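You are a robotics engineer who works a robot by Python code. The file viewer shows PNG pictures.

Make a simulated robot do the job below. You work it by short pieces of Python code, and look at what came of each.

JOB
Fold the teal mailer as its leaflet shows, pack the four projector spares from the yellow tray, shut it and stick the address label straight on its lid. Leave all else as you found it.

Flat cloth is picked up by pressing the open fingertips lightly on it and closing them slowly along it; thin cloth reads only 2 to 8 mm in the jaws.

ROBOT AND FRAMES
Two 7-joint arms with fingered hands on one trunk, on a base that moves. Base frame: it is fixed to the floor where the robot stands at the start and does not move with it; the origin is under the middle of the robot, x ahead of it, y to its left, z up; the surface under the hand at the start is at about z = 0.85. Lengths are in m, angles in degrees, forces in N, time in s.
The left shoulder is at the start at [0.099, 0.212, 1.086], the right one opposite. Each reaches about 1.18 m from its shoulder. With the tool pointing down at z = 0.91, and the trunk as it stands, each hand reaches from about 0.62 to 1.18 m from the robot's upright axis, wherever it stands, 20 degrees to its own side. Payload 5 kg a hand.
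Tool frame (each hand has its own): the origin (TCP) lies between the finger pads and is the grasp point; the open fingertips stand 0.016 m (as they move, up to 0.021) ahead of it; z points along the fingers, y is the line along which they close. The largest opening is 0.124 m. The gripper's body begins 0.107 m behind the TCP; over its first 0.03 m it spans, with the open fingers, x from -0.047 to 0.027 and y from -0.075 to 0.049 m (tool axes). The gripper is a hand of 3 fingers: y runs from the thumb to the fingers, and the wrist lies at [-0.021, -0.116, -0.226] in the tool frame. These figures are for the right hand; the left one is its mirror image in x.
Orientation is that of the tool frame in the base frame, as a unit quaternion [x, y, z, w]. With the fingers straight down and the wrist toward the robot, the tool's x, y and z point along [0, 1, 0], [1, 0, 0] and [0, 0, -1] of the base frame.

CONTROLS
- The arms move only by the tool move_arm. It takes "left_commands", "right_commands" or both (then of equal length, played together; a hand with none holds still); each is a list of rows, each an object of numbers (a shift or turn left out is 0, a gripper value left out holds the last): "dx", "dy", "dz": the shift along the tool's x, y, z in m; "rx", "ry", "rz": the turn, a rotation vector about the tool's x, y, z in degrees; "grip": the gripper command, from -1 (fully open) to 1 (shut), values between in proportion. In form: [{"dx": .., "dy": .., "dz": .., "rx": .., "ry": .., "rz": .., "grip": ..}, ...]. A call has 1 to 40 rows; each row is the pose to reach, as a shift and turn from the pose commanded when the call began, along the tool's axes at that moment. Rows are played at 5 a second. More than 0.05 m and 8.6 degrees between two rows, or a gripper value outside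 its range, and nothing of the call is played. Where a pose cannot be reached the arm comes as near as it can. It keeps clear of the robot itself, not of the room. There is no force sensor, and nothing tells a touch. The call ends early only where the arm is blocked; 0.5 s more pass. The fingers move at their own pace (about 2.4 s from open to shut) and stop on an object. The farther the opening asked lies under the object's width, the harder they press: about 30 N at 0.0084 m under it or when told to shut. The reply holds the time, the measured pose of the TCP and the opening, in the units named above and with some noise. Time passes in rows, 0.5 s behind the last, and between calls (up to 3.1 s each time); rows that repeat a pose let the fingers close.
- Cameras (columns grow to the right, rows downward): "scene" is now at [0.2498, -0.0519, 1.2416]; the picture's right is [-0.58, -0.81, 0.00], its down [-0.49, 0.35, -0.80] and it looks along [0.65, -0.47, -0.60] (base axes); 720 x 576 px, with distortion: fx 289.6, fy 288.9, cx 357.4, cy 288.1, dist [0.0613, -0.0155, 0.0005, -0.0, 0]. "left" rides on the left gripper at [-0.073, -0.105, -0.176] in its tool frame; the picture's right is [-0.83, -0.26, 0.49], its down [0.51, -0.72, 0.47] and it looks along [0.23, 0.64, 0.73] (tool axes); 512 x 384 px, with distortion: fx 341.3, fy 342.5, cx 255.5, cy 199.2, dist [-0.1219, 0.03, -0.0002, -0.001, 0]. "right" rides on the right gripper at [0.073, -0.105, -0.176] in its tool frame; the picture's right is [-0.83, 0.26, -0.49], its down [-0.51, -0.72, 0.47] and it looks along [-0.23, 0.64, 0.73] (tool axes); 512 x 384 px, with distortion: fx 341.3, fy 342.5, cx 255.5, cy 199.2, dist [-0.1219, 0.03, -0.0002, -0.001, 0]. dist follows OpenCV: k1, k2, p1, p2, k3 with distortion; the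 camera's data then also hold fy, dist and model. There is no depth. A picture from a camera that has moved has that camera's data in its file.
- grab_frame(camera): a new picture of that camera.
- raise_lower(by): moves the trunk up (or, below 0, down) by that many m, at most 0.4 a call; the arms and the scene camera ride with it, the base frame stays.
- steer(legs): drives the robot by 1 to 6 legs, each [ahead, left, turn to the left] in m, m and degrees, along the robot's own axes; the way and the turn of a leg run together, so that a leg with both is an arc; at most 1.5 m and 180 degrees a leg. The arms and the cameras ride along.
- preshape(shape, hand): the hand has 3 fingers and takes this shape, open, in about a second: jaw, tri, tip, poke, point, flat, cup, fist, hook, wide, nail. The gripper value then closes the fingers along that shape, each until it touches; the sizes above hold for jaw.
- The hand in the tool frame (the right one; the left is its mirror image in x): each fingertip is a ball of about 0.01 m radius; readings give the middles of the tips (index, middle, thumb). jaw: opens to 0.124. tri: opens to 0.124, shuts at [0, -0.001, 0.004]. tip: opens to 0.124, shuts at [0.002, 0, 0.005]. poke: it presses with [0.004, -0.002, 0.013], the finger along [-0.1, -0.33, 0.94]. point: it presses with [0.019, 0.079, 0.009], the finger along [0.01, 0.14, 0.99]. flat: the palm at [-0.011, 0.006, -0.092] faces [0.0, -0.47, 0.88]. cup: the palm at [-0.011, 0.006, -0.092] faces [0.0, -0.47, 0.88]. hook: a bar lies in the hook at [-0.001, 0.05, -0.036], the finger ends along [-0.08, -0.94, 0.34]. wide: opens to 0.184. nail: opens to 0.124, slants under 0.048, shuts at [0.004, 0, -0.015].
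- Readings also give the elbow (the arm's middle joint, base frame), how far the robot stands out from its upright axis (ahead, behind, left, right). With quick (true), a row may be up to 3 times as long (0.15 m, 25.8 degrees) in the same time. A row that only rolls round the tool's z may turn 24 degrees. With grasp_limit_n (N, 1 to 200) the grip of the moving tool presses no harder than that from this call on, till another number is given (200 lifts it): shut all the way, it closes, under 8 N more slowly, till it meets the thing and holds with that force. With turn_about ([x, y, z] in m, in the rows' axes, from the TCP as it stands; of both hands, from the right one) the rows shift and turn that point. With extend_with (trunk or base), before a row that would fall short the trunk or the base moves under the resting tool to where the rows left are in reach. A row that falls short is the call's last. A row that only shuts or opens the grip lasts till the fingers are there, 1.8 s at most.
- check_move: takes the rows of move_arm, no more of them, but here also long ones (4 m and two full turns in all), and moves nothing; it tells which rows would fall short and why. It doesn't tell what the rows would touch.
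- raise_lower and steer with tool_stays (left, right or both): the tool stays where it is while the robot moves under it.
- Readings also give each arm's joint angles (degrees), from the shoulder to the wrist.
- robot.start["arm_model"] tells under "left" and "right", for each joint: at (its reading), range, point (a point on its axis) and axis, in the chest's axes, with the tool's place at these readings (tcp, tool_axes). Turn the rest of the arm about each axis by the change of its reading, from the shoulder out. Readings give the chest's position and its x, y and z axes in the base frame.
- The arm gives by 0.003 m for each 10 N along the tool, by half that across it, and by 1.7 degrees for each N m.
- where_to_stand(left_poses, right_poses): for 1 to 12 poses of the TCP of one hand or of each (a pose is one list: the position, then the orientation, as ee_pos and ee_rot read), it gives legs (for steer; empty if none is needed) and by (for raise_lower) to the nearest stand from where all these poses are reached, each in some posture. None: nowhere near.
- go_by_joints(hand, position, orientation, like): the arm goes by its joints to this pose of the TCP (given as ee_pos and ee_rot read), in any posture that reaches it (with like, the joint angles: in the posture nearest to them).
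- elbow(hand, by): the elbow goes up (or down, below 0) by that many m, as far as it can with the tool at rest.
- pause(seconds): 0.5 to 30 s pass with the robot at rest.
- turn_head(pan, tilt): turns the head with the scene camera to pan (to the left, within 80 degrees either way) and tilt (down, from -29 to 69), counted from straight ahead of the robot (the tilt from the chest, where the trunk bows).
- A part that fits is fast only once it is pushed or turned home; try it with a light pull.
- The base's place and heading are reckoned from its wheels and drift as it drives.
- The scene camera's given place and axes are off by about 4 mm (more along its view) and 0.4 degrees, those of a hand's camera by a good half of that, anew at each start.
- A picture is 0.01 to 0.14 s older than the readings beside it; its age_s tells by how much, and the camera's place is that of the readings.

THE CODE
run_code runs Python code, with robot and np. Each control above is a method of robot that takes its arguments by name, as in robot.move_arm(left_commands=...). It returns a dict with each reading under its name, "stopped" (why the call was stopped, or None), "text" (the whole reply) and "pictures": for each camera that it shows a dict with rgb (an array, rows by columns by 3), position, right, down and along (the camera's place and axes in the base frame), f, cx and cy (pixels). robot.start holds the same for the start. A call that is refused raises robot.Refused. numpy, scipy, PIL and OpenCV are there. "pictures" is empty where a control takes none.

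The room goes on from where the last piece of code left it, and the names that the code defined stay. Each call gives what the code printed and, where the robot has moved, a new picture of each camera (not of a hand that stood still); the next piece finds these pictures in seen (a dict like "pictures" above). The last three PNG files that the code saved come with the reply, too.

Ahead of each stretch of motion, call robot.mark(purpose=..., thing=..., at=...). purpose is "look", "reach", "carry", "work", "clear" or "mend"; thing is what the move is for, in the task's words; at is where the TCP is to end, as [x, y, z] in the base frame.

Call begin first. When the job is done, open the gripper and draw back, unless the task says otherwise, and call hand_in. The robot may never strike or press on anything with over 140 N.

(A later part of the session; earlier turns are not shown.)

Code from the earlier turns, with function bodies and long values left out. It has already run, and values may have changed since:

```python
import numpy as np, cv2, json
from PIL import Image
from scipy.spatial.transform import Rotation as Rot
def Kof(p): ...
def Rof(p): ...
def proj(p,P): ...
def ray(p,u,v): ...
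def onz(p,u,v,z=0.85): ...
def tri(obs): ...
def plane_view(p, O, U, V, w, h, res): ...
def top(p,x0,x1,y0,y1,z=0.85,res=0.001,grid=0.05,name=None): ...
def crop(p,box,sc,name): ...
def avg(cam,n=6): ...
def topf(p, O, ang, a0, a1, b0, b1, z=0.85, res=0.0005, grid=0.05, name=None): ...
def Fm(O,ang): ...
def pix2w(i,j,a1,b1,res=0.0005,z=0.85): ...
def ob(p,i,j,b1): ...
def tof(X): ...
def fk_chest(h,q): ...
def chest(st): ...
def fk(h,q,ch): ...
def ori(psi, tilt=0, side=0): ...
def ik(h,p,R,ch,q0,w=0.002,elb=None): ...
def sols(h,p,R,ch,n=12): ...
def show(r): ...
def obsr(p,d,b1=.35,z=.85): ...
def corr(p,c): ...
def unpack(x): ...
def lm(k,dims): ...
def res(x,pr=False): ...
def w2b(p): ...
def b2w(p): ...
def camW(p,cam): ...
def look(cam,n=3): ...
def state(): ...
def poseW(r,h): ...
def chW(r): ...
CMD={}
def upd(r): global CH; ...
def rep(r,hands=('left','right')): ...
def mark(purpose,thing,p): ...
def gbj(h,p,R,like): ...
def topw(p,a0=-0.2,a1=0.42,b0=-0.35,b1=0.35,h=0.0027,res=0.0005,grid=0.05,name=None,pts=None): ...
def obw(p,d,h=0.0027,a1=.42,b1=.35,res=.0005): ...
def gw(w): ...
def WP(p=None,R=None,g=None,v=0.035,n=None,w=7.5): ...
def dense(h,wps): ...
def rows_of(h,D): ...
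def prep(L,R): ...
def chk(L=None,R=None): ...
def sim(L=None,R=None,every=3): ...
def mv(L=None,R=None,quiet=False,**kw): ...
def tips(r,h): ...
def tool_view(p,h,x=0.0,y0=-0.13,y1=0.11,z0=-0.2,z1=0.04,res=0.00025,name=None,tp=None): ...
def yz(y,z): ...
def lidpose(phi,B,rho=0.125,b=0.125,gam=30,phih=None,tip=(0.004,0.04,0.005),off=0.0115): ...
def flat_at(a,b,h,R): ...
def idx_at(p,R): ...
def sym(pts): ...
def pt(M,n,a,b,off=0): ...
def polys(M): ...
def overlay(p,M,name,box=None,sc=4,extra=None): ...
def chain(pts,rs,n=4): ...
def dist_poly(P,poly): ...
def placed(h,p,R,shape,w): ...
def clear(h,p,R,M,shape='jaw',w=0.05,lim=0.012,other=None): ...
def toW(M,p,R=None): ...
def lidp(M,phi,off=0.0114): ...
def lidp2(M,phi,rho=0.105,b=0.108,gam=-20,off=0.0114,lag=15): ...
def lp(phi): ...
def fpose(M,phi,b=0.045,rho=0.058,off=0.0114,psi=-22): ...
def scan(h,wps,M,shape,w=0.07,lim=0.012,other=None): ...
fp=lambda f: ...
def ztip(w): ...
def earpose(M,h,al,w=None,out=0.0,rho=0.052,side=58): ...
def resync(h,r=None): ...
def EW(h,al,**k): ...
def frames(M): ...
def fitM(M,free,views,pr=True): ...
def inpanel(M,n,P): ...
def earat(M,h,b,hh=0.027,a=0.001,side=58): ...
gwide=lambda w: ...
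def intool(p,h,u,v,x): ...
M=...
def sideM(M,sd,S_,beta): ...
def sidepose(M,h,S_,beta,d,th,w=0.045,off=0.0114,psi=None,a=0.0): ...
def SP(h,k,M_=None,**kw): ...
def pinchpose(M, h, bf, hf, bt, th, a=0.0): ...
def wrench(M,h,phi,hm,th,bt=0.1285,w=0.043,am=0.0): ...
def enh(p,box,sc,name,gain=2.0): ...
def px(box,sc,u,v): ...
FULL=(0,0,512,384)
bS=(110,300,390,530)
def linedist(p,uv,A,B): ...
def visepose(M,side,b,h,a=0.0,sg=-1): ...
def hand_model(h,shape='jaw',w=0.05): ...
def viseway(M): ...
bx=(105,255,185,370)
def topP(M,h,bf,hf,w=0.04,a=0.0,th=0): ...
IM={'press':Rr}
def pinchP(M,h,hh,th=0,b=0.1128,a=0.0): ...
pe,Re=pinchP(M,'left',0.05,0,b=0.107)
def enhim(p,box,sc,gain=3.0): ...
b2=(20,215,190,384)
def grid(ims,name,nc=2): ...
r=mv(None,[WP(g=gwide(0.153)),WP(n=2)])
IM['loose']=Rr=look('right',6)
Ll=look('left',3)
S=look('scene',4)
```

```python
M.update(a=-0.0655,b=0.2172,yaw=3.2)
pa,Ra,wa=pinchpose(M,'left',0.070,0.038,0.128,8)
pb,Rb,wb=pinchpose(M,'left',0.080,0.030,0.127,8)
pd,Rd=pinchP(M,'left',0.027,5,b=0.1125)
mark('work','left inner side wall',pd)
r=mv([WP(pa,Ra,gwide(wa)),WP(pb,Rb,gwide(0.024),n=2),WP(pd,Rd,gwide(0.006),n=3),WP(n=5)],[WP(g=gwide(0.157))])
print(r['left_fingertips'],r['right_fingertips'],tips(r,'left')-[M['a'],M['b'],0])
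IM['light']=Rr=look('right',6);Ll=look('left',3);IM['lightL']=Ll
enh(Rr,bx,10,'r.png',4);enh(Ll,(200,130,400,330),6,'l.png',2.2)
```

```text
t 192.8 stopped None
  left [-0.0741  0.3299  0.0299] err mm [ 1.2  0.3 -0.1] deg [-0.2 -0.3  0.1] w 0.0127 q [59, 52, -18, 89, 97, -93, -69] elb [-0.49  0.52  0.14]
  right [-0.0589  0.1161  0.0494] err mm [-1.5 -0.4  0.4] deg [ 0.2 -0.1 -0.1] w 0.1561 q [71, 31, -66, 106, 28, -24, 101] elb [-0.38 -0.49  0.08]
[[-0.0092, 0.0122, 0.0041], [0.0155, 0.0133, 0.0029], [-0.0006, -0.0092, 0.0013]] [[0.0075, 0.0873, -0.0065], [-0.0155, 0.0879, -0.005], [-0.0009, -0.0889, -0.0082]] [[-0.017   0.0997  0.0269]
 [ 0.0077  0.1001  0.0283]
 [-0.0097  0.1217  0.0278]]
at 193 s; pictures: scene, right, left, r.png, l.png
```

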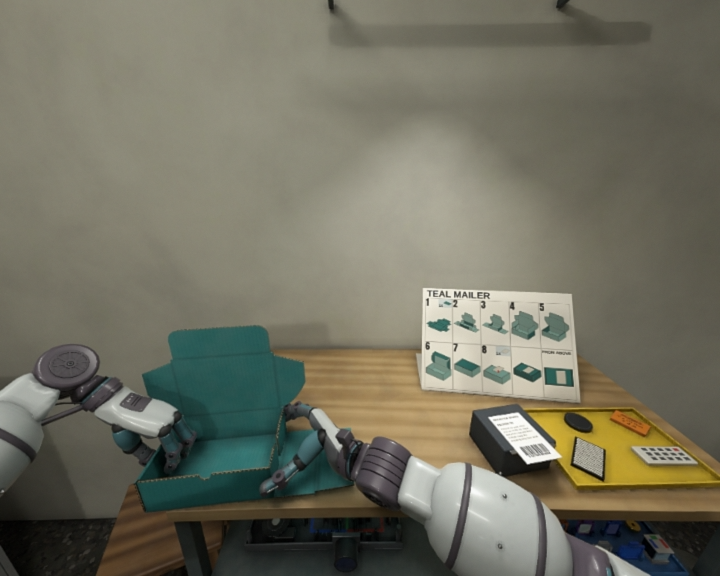

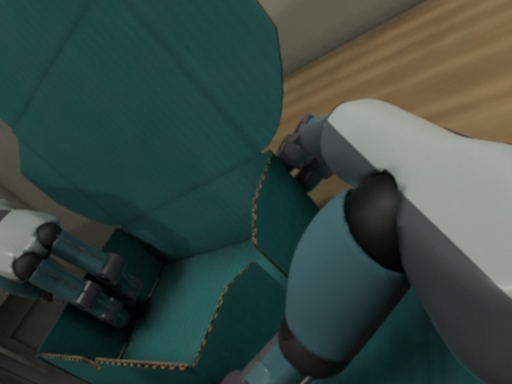

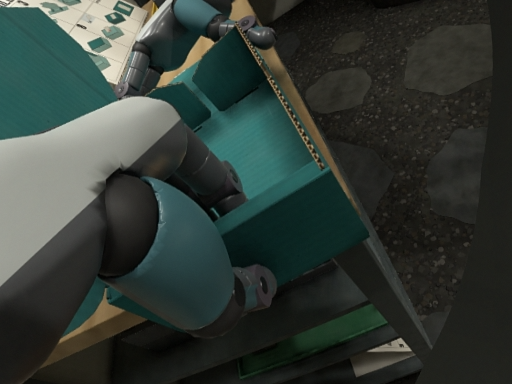

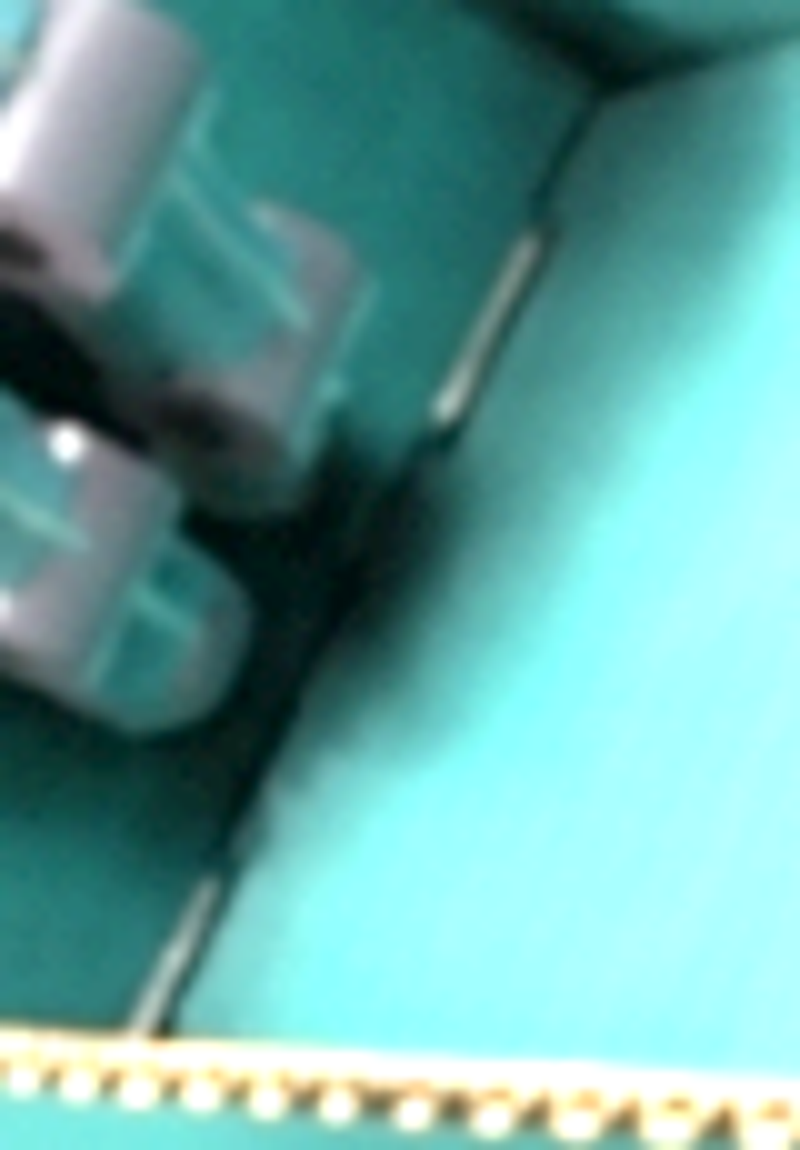

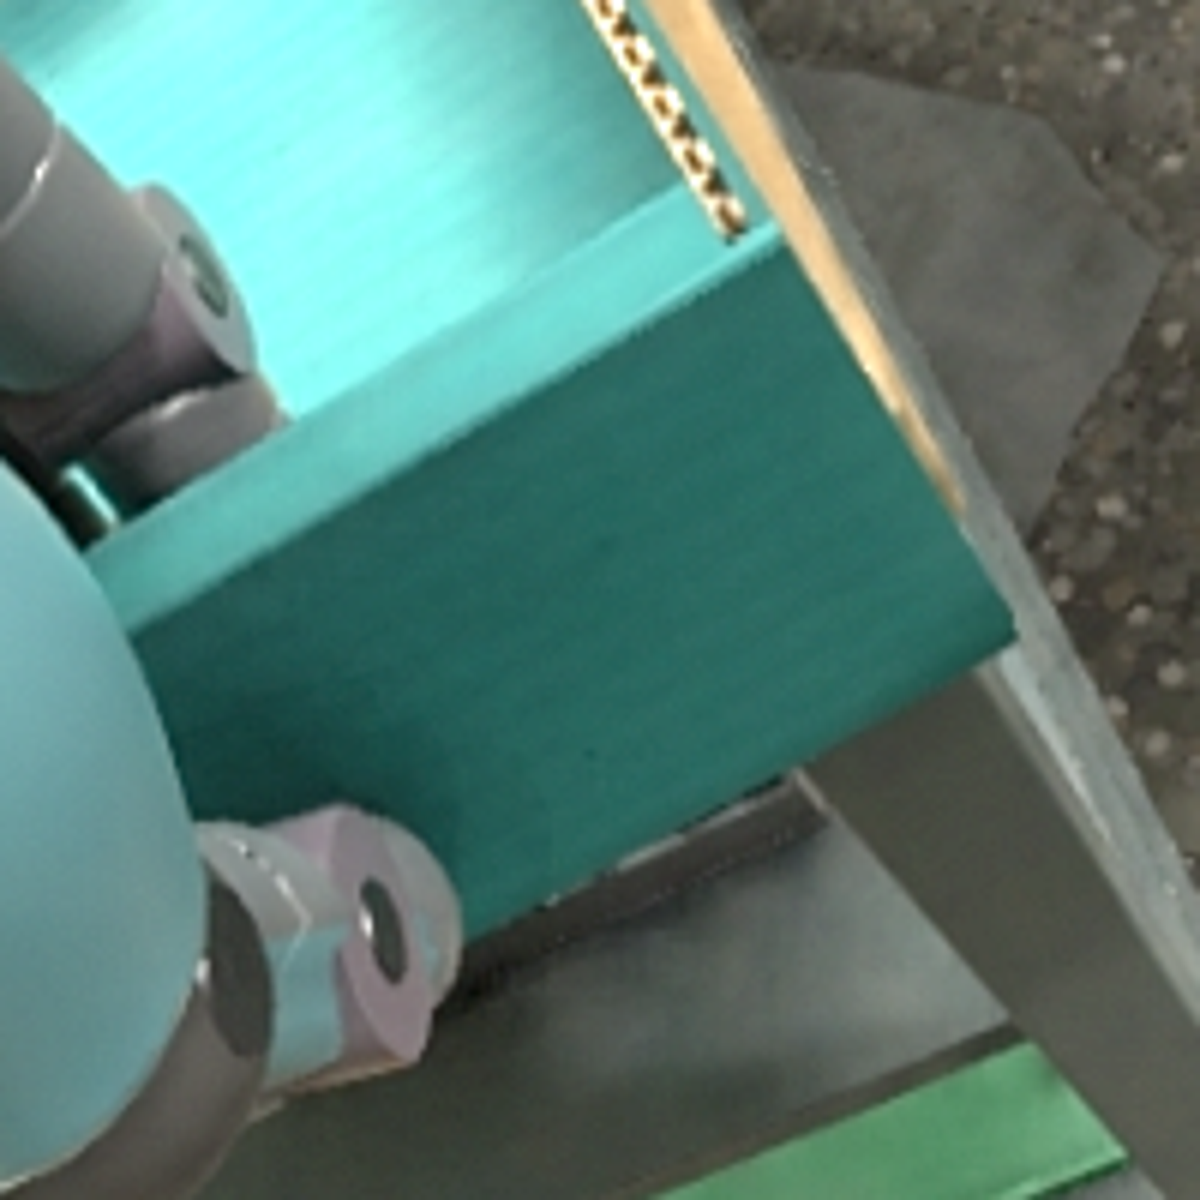

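```python
r=mv([WP(g=gwide(0.010)),WP(n=2),WP(g=gwide(0.014)),WP(n=1),WP(g=gwide(0.020)),WP(n=1)])
print(r['left_fingertips'],r['right_fingertips'],tips(r,'left')-[M['a'],M['b'],0])
IM['rel3']=Rr=look('right',6);Ll=look('left',3);IM['rel3L']=Ll
enh(Rr,bx,10,'r.png',4);enh(Ll,(200,130,400,330),6,'l.png',2.2)
```

```text
t 195.1 stopped None
  left [-0.0742  0.3298  0.0302] err mm [1.1 0.2 0.2] deg [-0.2 -0.3  0.1] w 0.0192 q [59, 52, -18, 89, 97, -93, -69] elb [-0.49  0.52  0.14]
  right [-0.0585  0.1163  0.0492] err mm [-1.2 -0.1  0.2] deg [ 0.2 -0.1 -0.1] w 0.1562 q [71, 31, -66, 106, 28, -24, 101] elb [-0.38 -0.49  0.08]
[[-0.0093, 0.0178, 0.0033], [0.0155, 0.0191, 0.0044], [-0.0001, -0.014, 0.0023]] [[0.0083, 0.0861, -0.0069], [-0.0155, 0.0879, -0.005], [-0.0009, -0.0889, -0.0082]] [[-0.0169  0.094   0.0285]
 [ 0.0079  0.0941  0.0276]
 [-0.0096  0.1263  0.0266]]
at 195 s; pictures: scene, left, r.png, l.png
```

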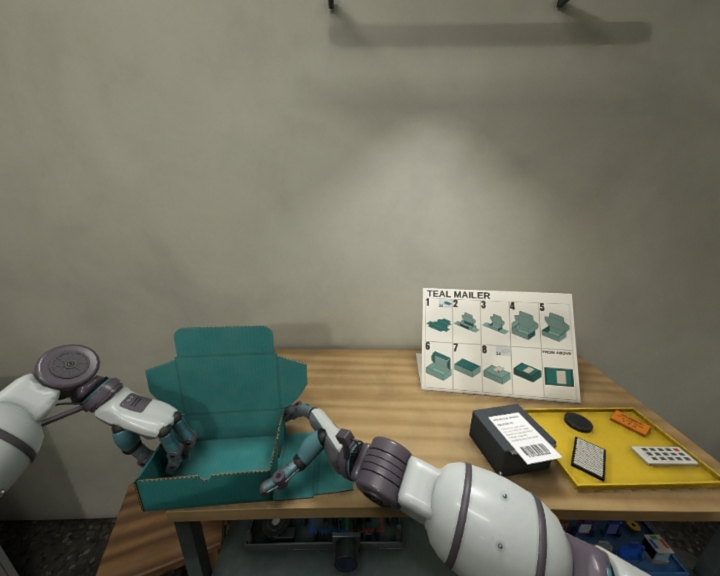

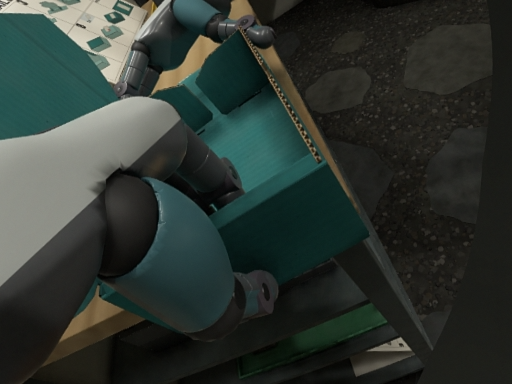

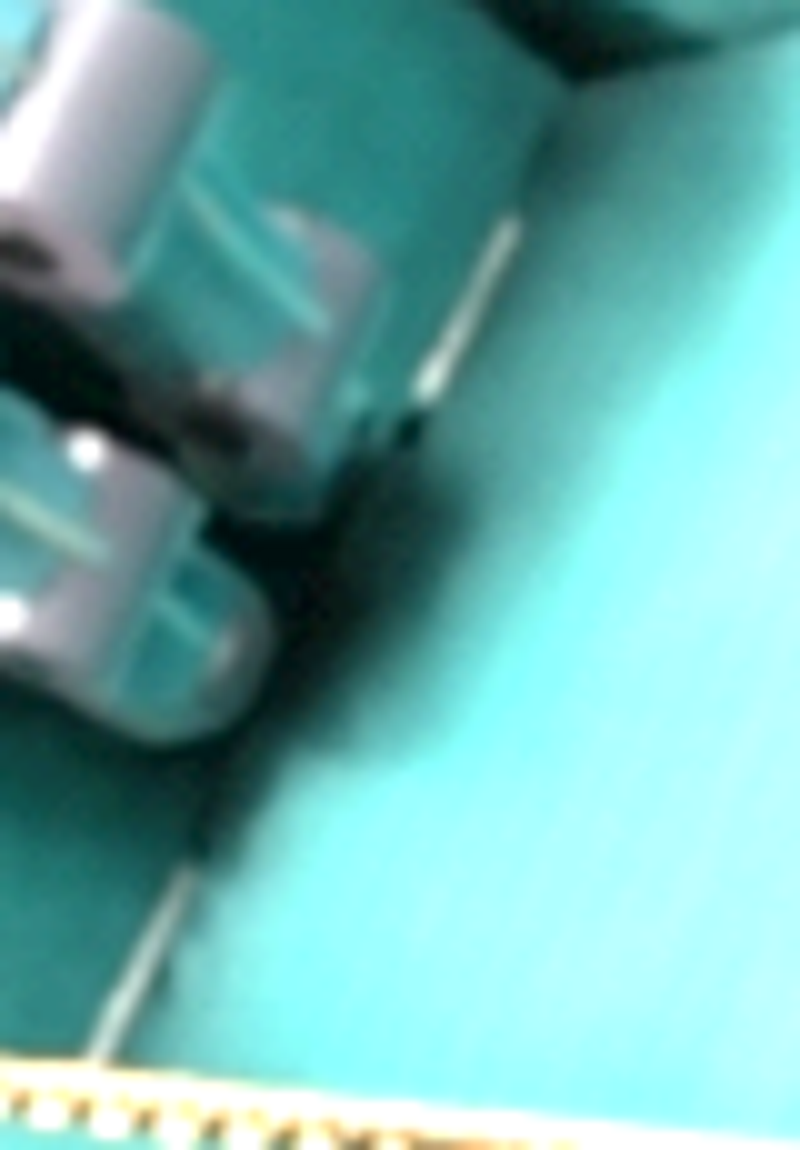

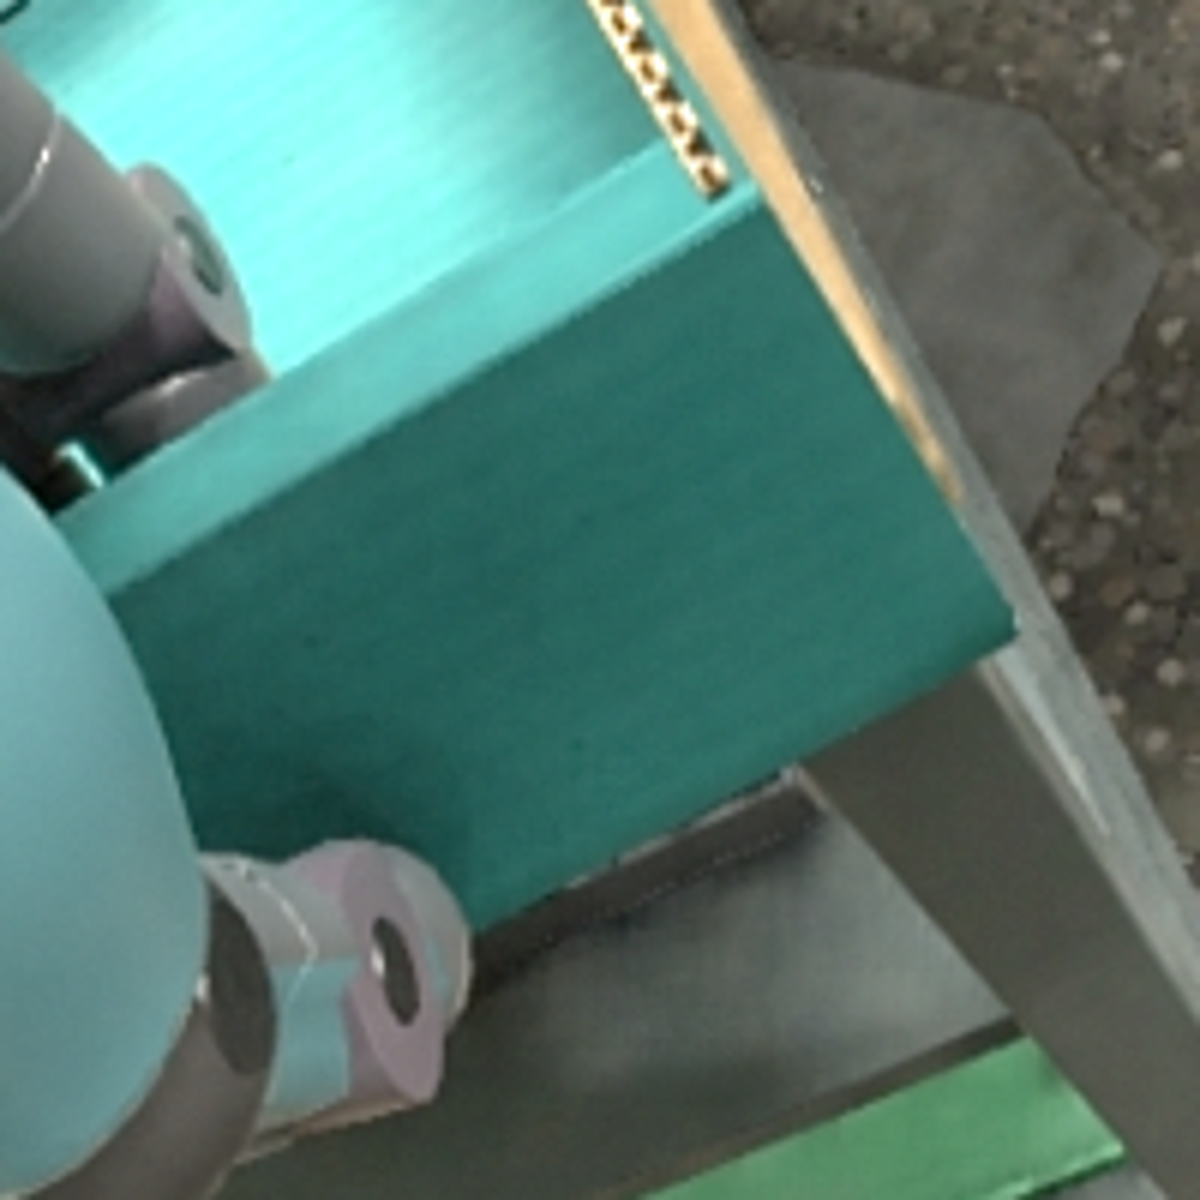

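```python
r=mv([WP(g=gwide(0.026)),WP(g=gwide(0.034)),WP(n=1)])
print(r['left_fingertips'],tips(r,'left')-[M['a'],M['b'],0])
IM['rel4']=Rr=look('right',6);Ll=look('left',3);IM['rel4L']=Ll
grid([enhim(IM[k],bx,8,4) for k in['rel3','rel4']],'g.png')
```

```text
t 197.0 stopped None
  left [-0.0741  0.3295  0.0306] err mm [ 1.2 -0.1  0.6] deg [-0.2 -0.3  0.1] w 0.0332 q [59, 52, -18, 89, 97, -93, -69] elb [-0.49  0.52  0.13]
  right [-0.0586  0.1162  0.0492] err mm [-1.2 -0.3  0.2] deg [ 0.2 -0.1 -0.1] w 0.1562 q [71, 31, -66, 106, 28, -24, 101] elb [-0.38 -0.49  0.08]
[[-0.0095, 0.0266, 0.0055], [0.0157, 0.0282, 0.0054], [-0.0002, -0.0278, 0.0028]] [[-0.0165  0.0848  0.0275]
 [ 0.0087  0.0847  0.0278]
 [-0.0104  0.1397  0.0253]]
at 197 s; pictures: scene, left, g.png
```

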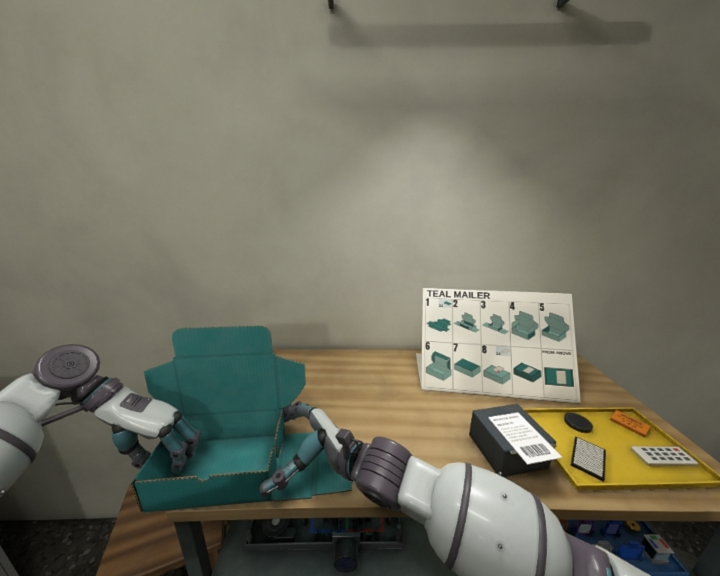

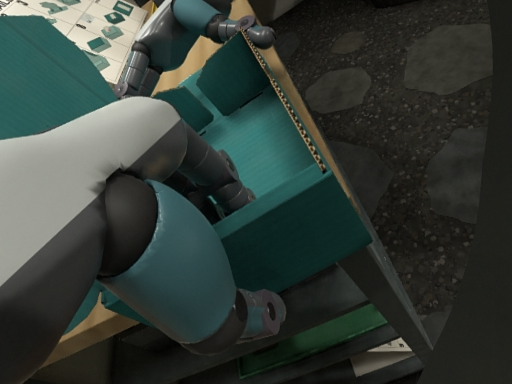

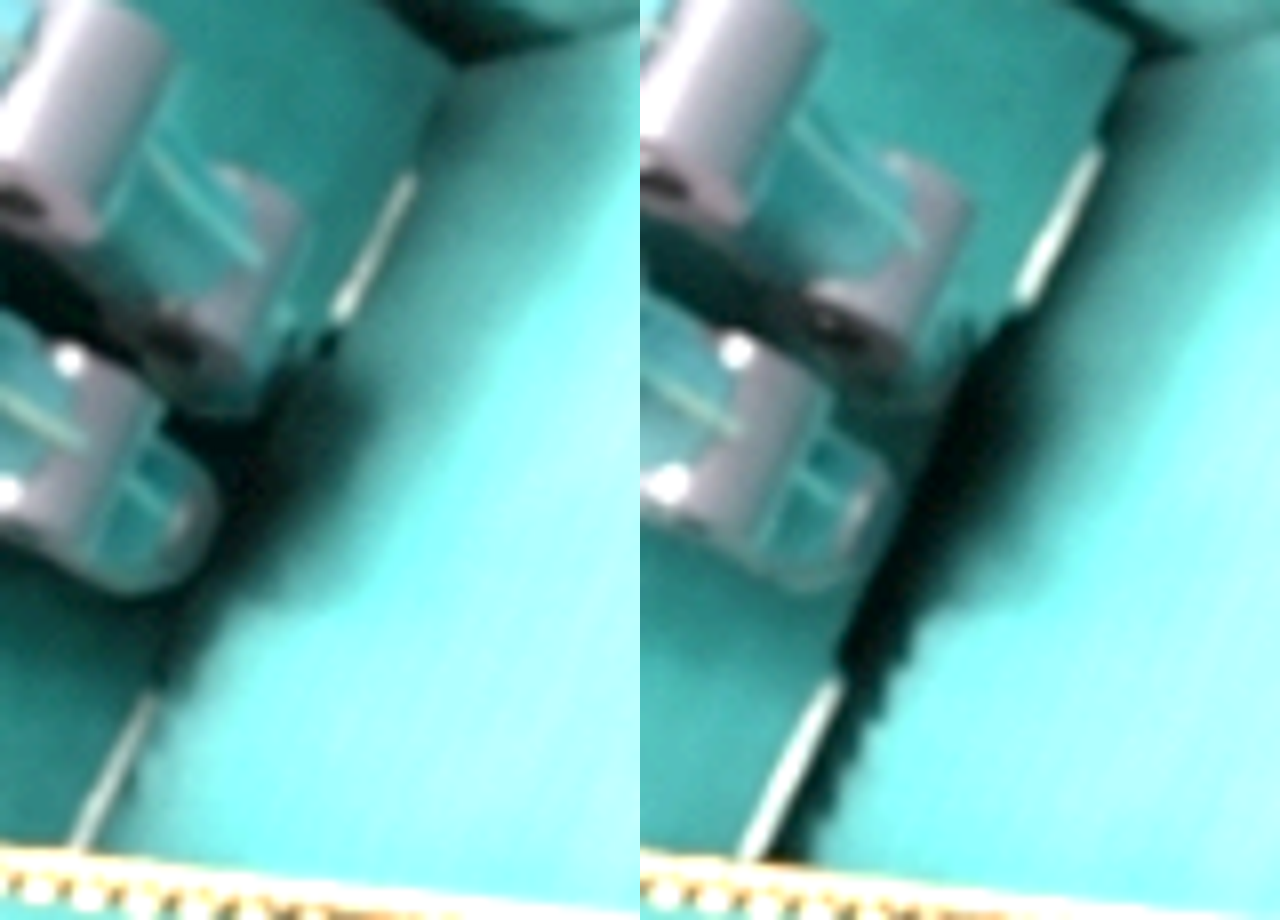

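```python
Rr=IM['light'];m0=dict(M,F=90,K=90)
for T_ in(100,90,80,70,60,50):
    m=dict(m0,TL=T_,IL=180-T_)
    c=np.array([pt(m,'TL',-0.072,0.197,-0.00135),pt(m,'IL',-0.0715,0.197,-0.00135),pt(m,'SL',-0.076,0.19,-0.00135),pt(m,'SL',-0.076,0.19,0.00135)])
    f=proj(Rr,pt(m,'F',-0.1465,0.108,0)[None])[0]
    print(T_,(proj(Rr,c)-f).round(1).tolist())
b3=(26,338,62,368)
grid([enhim(IM[k],b3,13,2.5) for k in['press','shear','shear2','light','rel3','rel4','rel2','loose','pinch2']],'g.png',3)
```

```text
100 [[-0.3, -2.8], [1.8, -2.6], [-5.7, 1.1], [-4.8, 1.3]]
90 [[-1.6, -3.4], [0.6, -3.2], [-5.7, 1.1], [-4.8, 1.3]]
80 [[-2.9, -4.1], [-0.7, -3.8], [-5.7, 1.1], [-4.8, 1.3]]
70 [[-4.2, -4.6], [-1.9, -4.5], [-5.7, 1.1], [-4.8, 1.3]]
60 [[-5.4, -5.2], [-3.2, -5.0], [-5.7, 1.1], [-4.8, 1.3]]
50 [[-6.6, -5.7], [-4.5, -5.6], [-5.7, 1.1], [-4.8, 1.3]]
at 197 s; pictures: g.png
```

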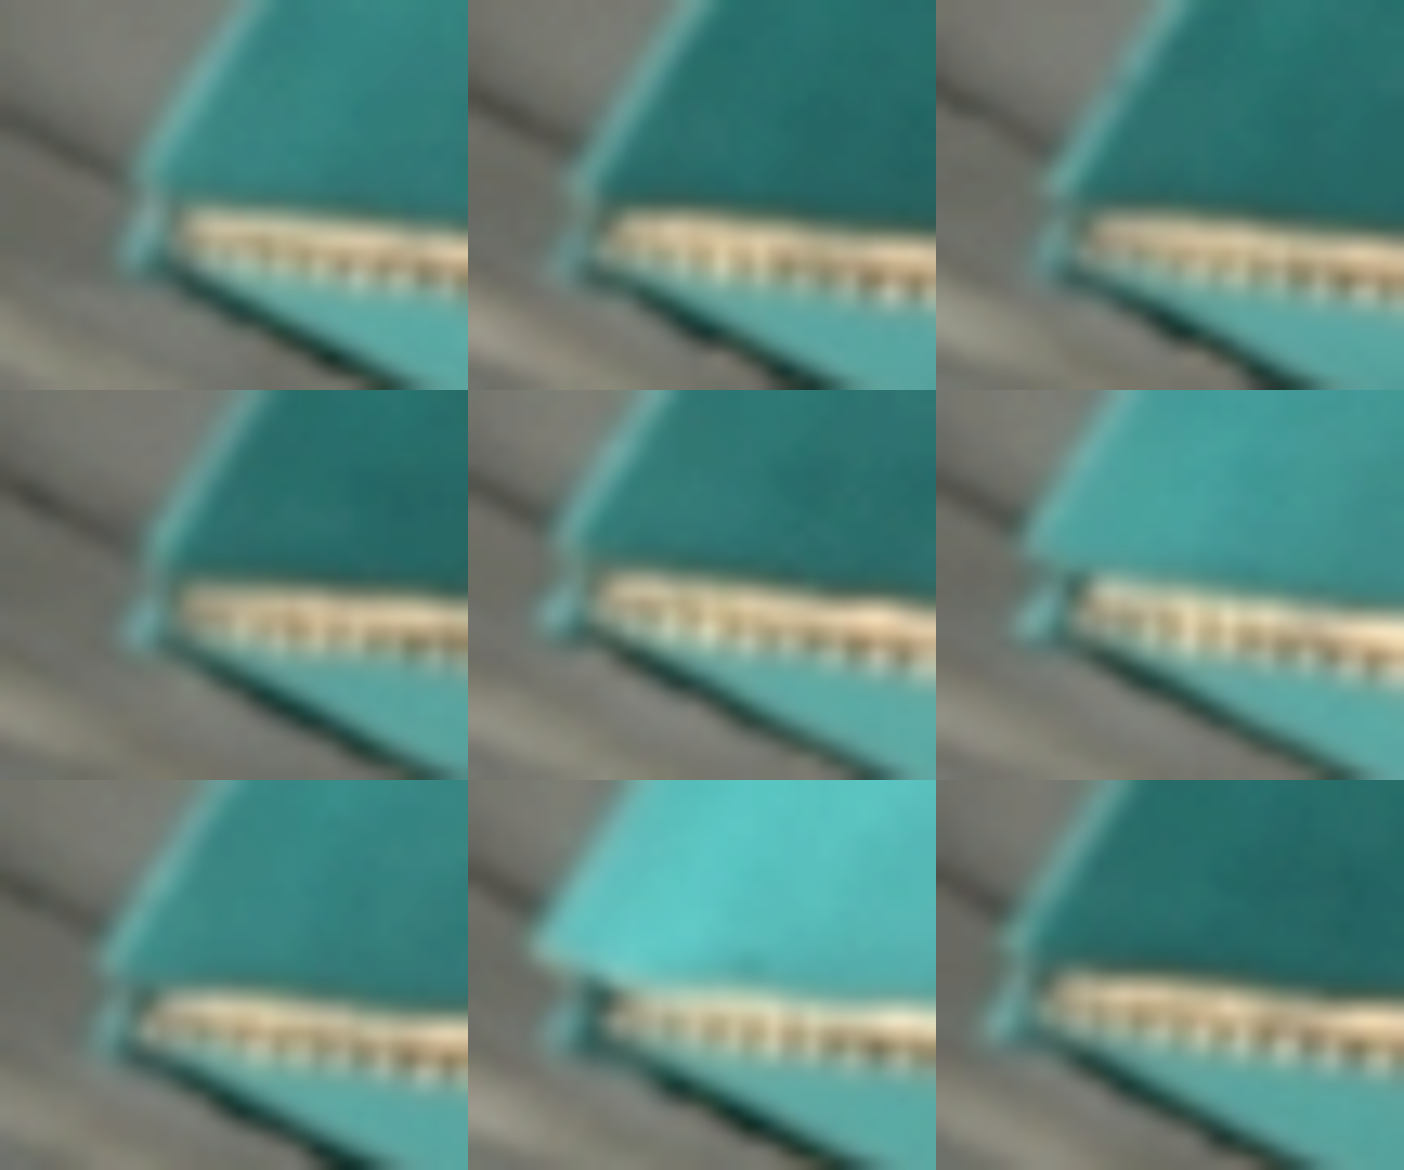

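```python
S=look('scene',4);Rr=IM['rel4'];Ll=IM['rel4L']
M.update(F=88,K=87)
overlay(S,M,'s.png',box=bS,sc=5);overlay(Rr,M,'r.png',box=FULL,sc=2.7)
B=dict(M,a=-0.089,b=0.15,yaw=-5)
def carry(M0,M1,p,R):
    Q=Rot.from_euler('z',M1['yaw']-M0['yaw'],degrees=True).as_matrix()
    return Q@(p-[M0['a'],M0['b'],0])+[M1['a'],M1['b'],0],Q@R
LW=[WP(*carry(M,B,*CMD['left']),n=6)];RW=[WP(*carry(M,B,*CMD['right']),n=6)]
chk(LW,RW);print(LW[0]['p'],RW[0]['p'])
for k,v in placed('right',RW[0]['p'],RW[0]['R'],'wide',0.156).items():
    if k in('wrist','cam'): print(k,v.round(3))
```

```text
s.png box (110, 300, 390, 530) sc 5
r.png box (0, 0, 512, 384) sc 2.7
6 rows: every row is in reach
left fingertips at the last pose, as now bent (base frame): [[0.719, 0.068, 0.877], [0.741, 0.057, 0.877], [0.749, 0.114, 0.875]]
right fingertips at the last pose, as now bent (base frame): [[0.735, -0.146, 0.909], [0.734, -0.153, 0.886], [0.573, -0.079, 0.902]]
[-0.0827  0.2626  0.03  ] [-0.0953  0.0491  0.049 ]
wrist [[-0.184 -0.112  0.088  0.037]
 [-0.23  -0.16   0.107  0.068]]
cam [[-0.212 -0.082  0.178  0.02 ]
 [-0.198 -0.093  0.146  0.012]]
at 197 s; pictures: scene, s.png, r.png
```

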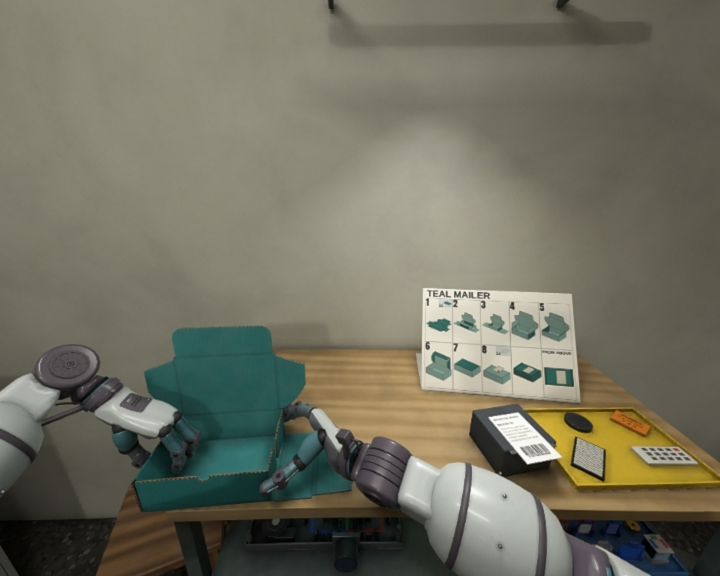

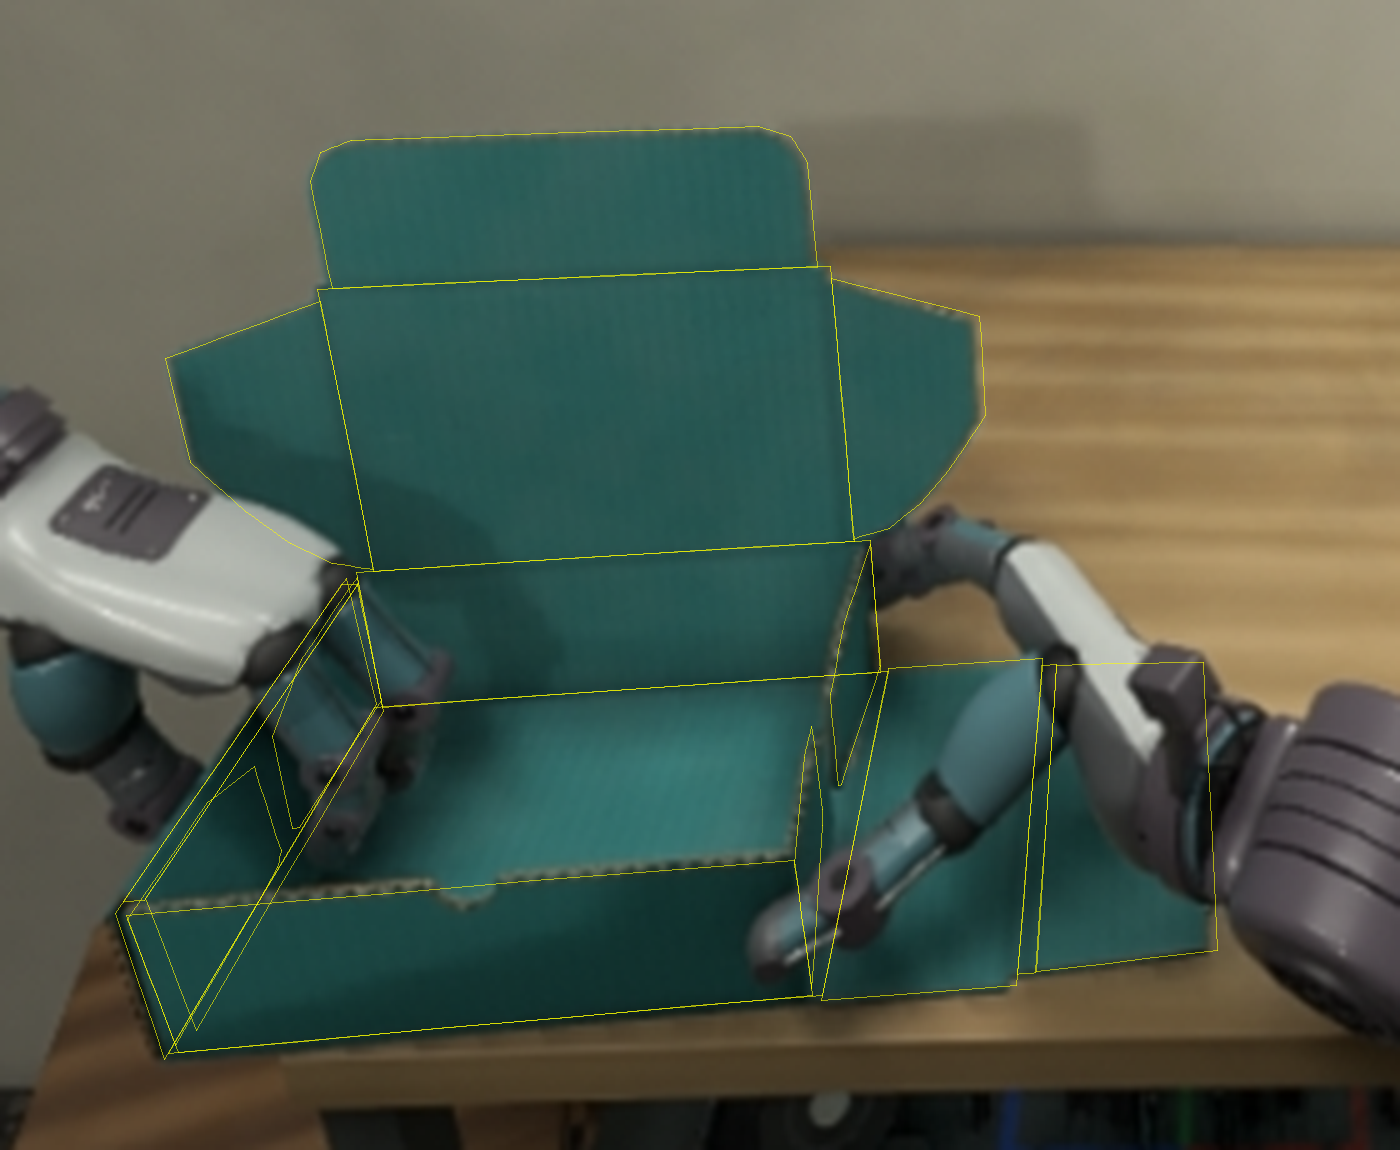

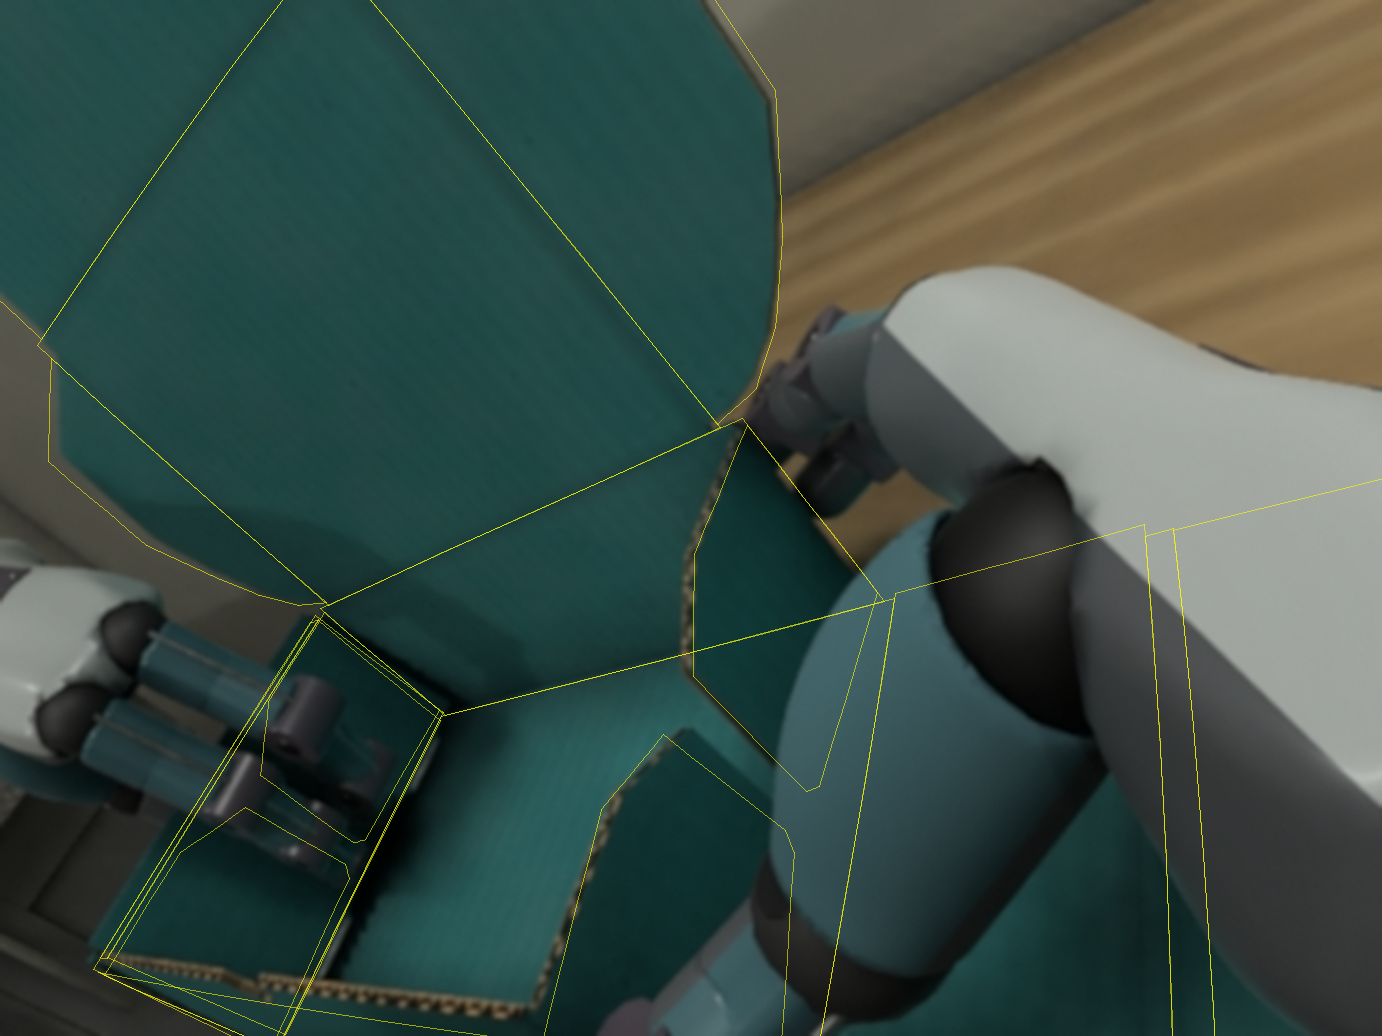

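```python
M.update(b=0.2185,F=90)
B=dict(M,a=-0.089,b=0.15,yaw=-5)
pl,Rl=carry(M,B,*CMD['left']);pr,Rr_=carry(M,B,*CMD['right'])
LW=[WP(g=gwide(0.014),n=1),WP(n=2),WP(pl,Rl,n=7)];RW=[WP(n=3),WP(pr+[0,0.003,0],Rr_,n=7)]
mark('carry','teal mailer',pl)
r=mv(LW,RW)
M=B
print(r['left_fingertips'],r['right_fingertips'],tips(r,'left')-[M['a'],M['b'],0])
S=look('scene',4);Rr=look('right',3);Ll=look('left',2)
bS=(130,300,430,540)
overlay(S,M,'s.png',box=bS,sc=4.6);overlay(Rr,M,'r.png',box=FULL,sc=2.7);overlay(Ll,M,'l.png',box=FULL,sc=2.7)
```

```text
t 200.3 stopped None
  left [-0.083   0.262   0.0306] err mm [-0.2  0.7  0.6] deg [ 0.1 -0.1 -0.3] w 0.0122 q [62, 48, -22, 93, 96, -95, -69] elb [-0.46  0.5   0.13]
  right [-0.0963  0.0514  0.0506] err mm [-0.8  0.6  1.6] deg [0.  0.1 0.1] w 0.1566 q [58, 36, -56, 118, 17, -32, 107] elb [-0.46 -0.53  0.04]
[[-0.0093, 0.0139, 0.0044], [0.0151, 0.0165, 0.0053], [0.0008, -0.0159, 0.0029]] [[0.0083, 0.0882, -0.0067], [-0.0155, 0.0879, -0.005], [-0.0009, -0.0889, -0.0082]] [[-0.0046  0.0987  0.0274]
 [ 0.0195  0.0938  0.0268]
 [ 0.0083  0.1275  0.0264]]
s.png box (130, 300, 430, 540) sc 4.6
r.png box (0, 0, 512, 384) sc 2.7
l.png box (0, 0, 512, 384) sc 2.7
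at 200 s; pictures: scene, right, left, s.png, r.png, l.png
```

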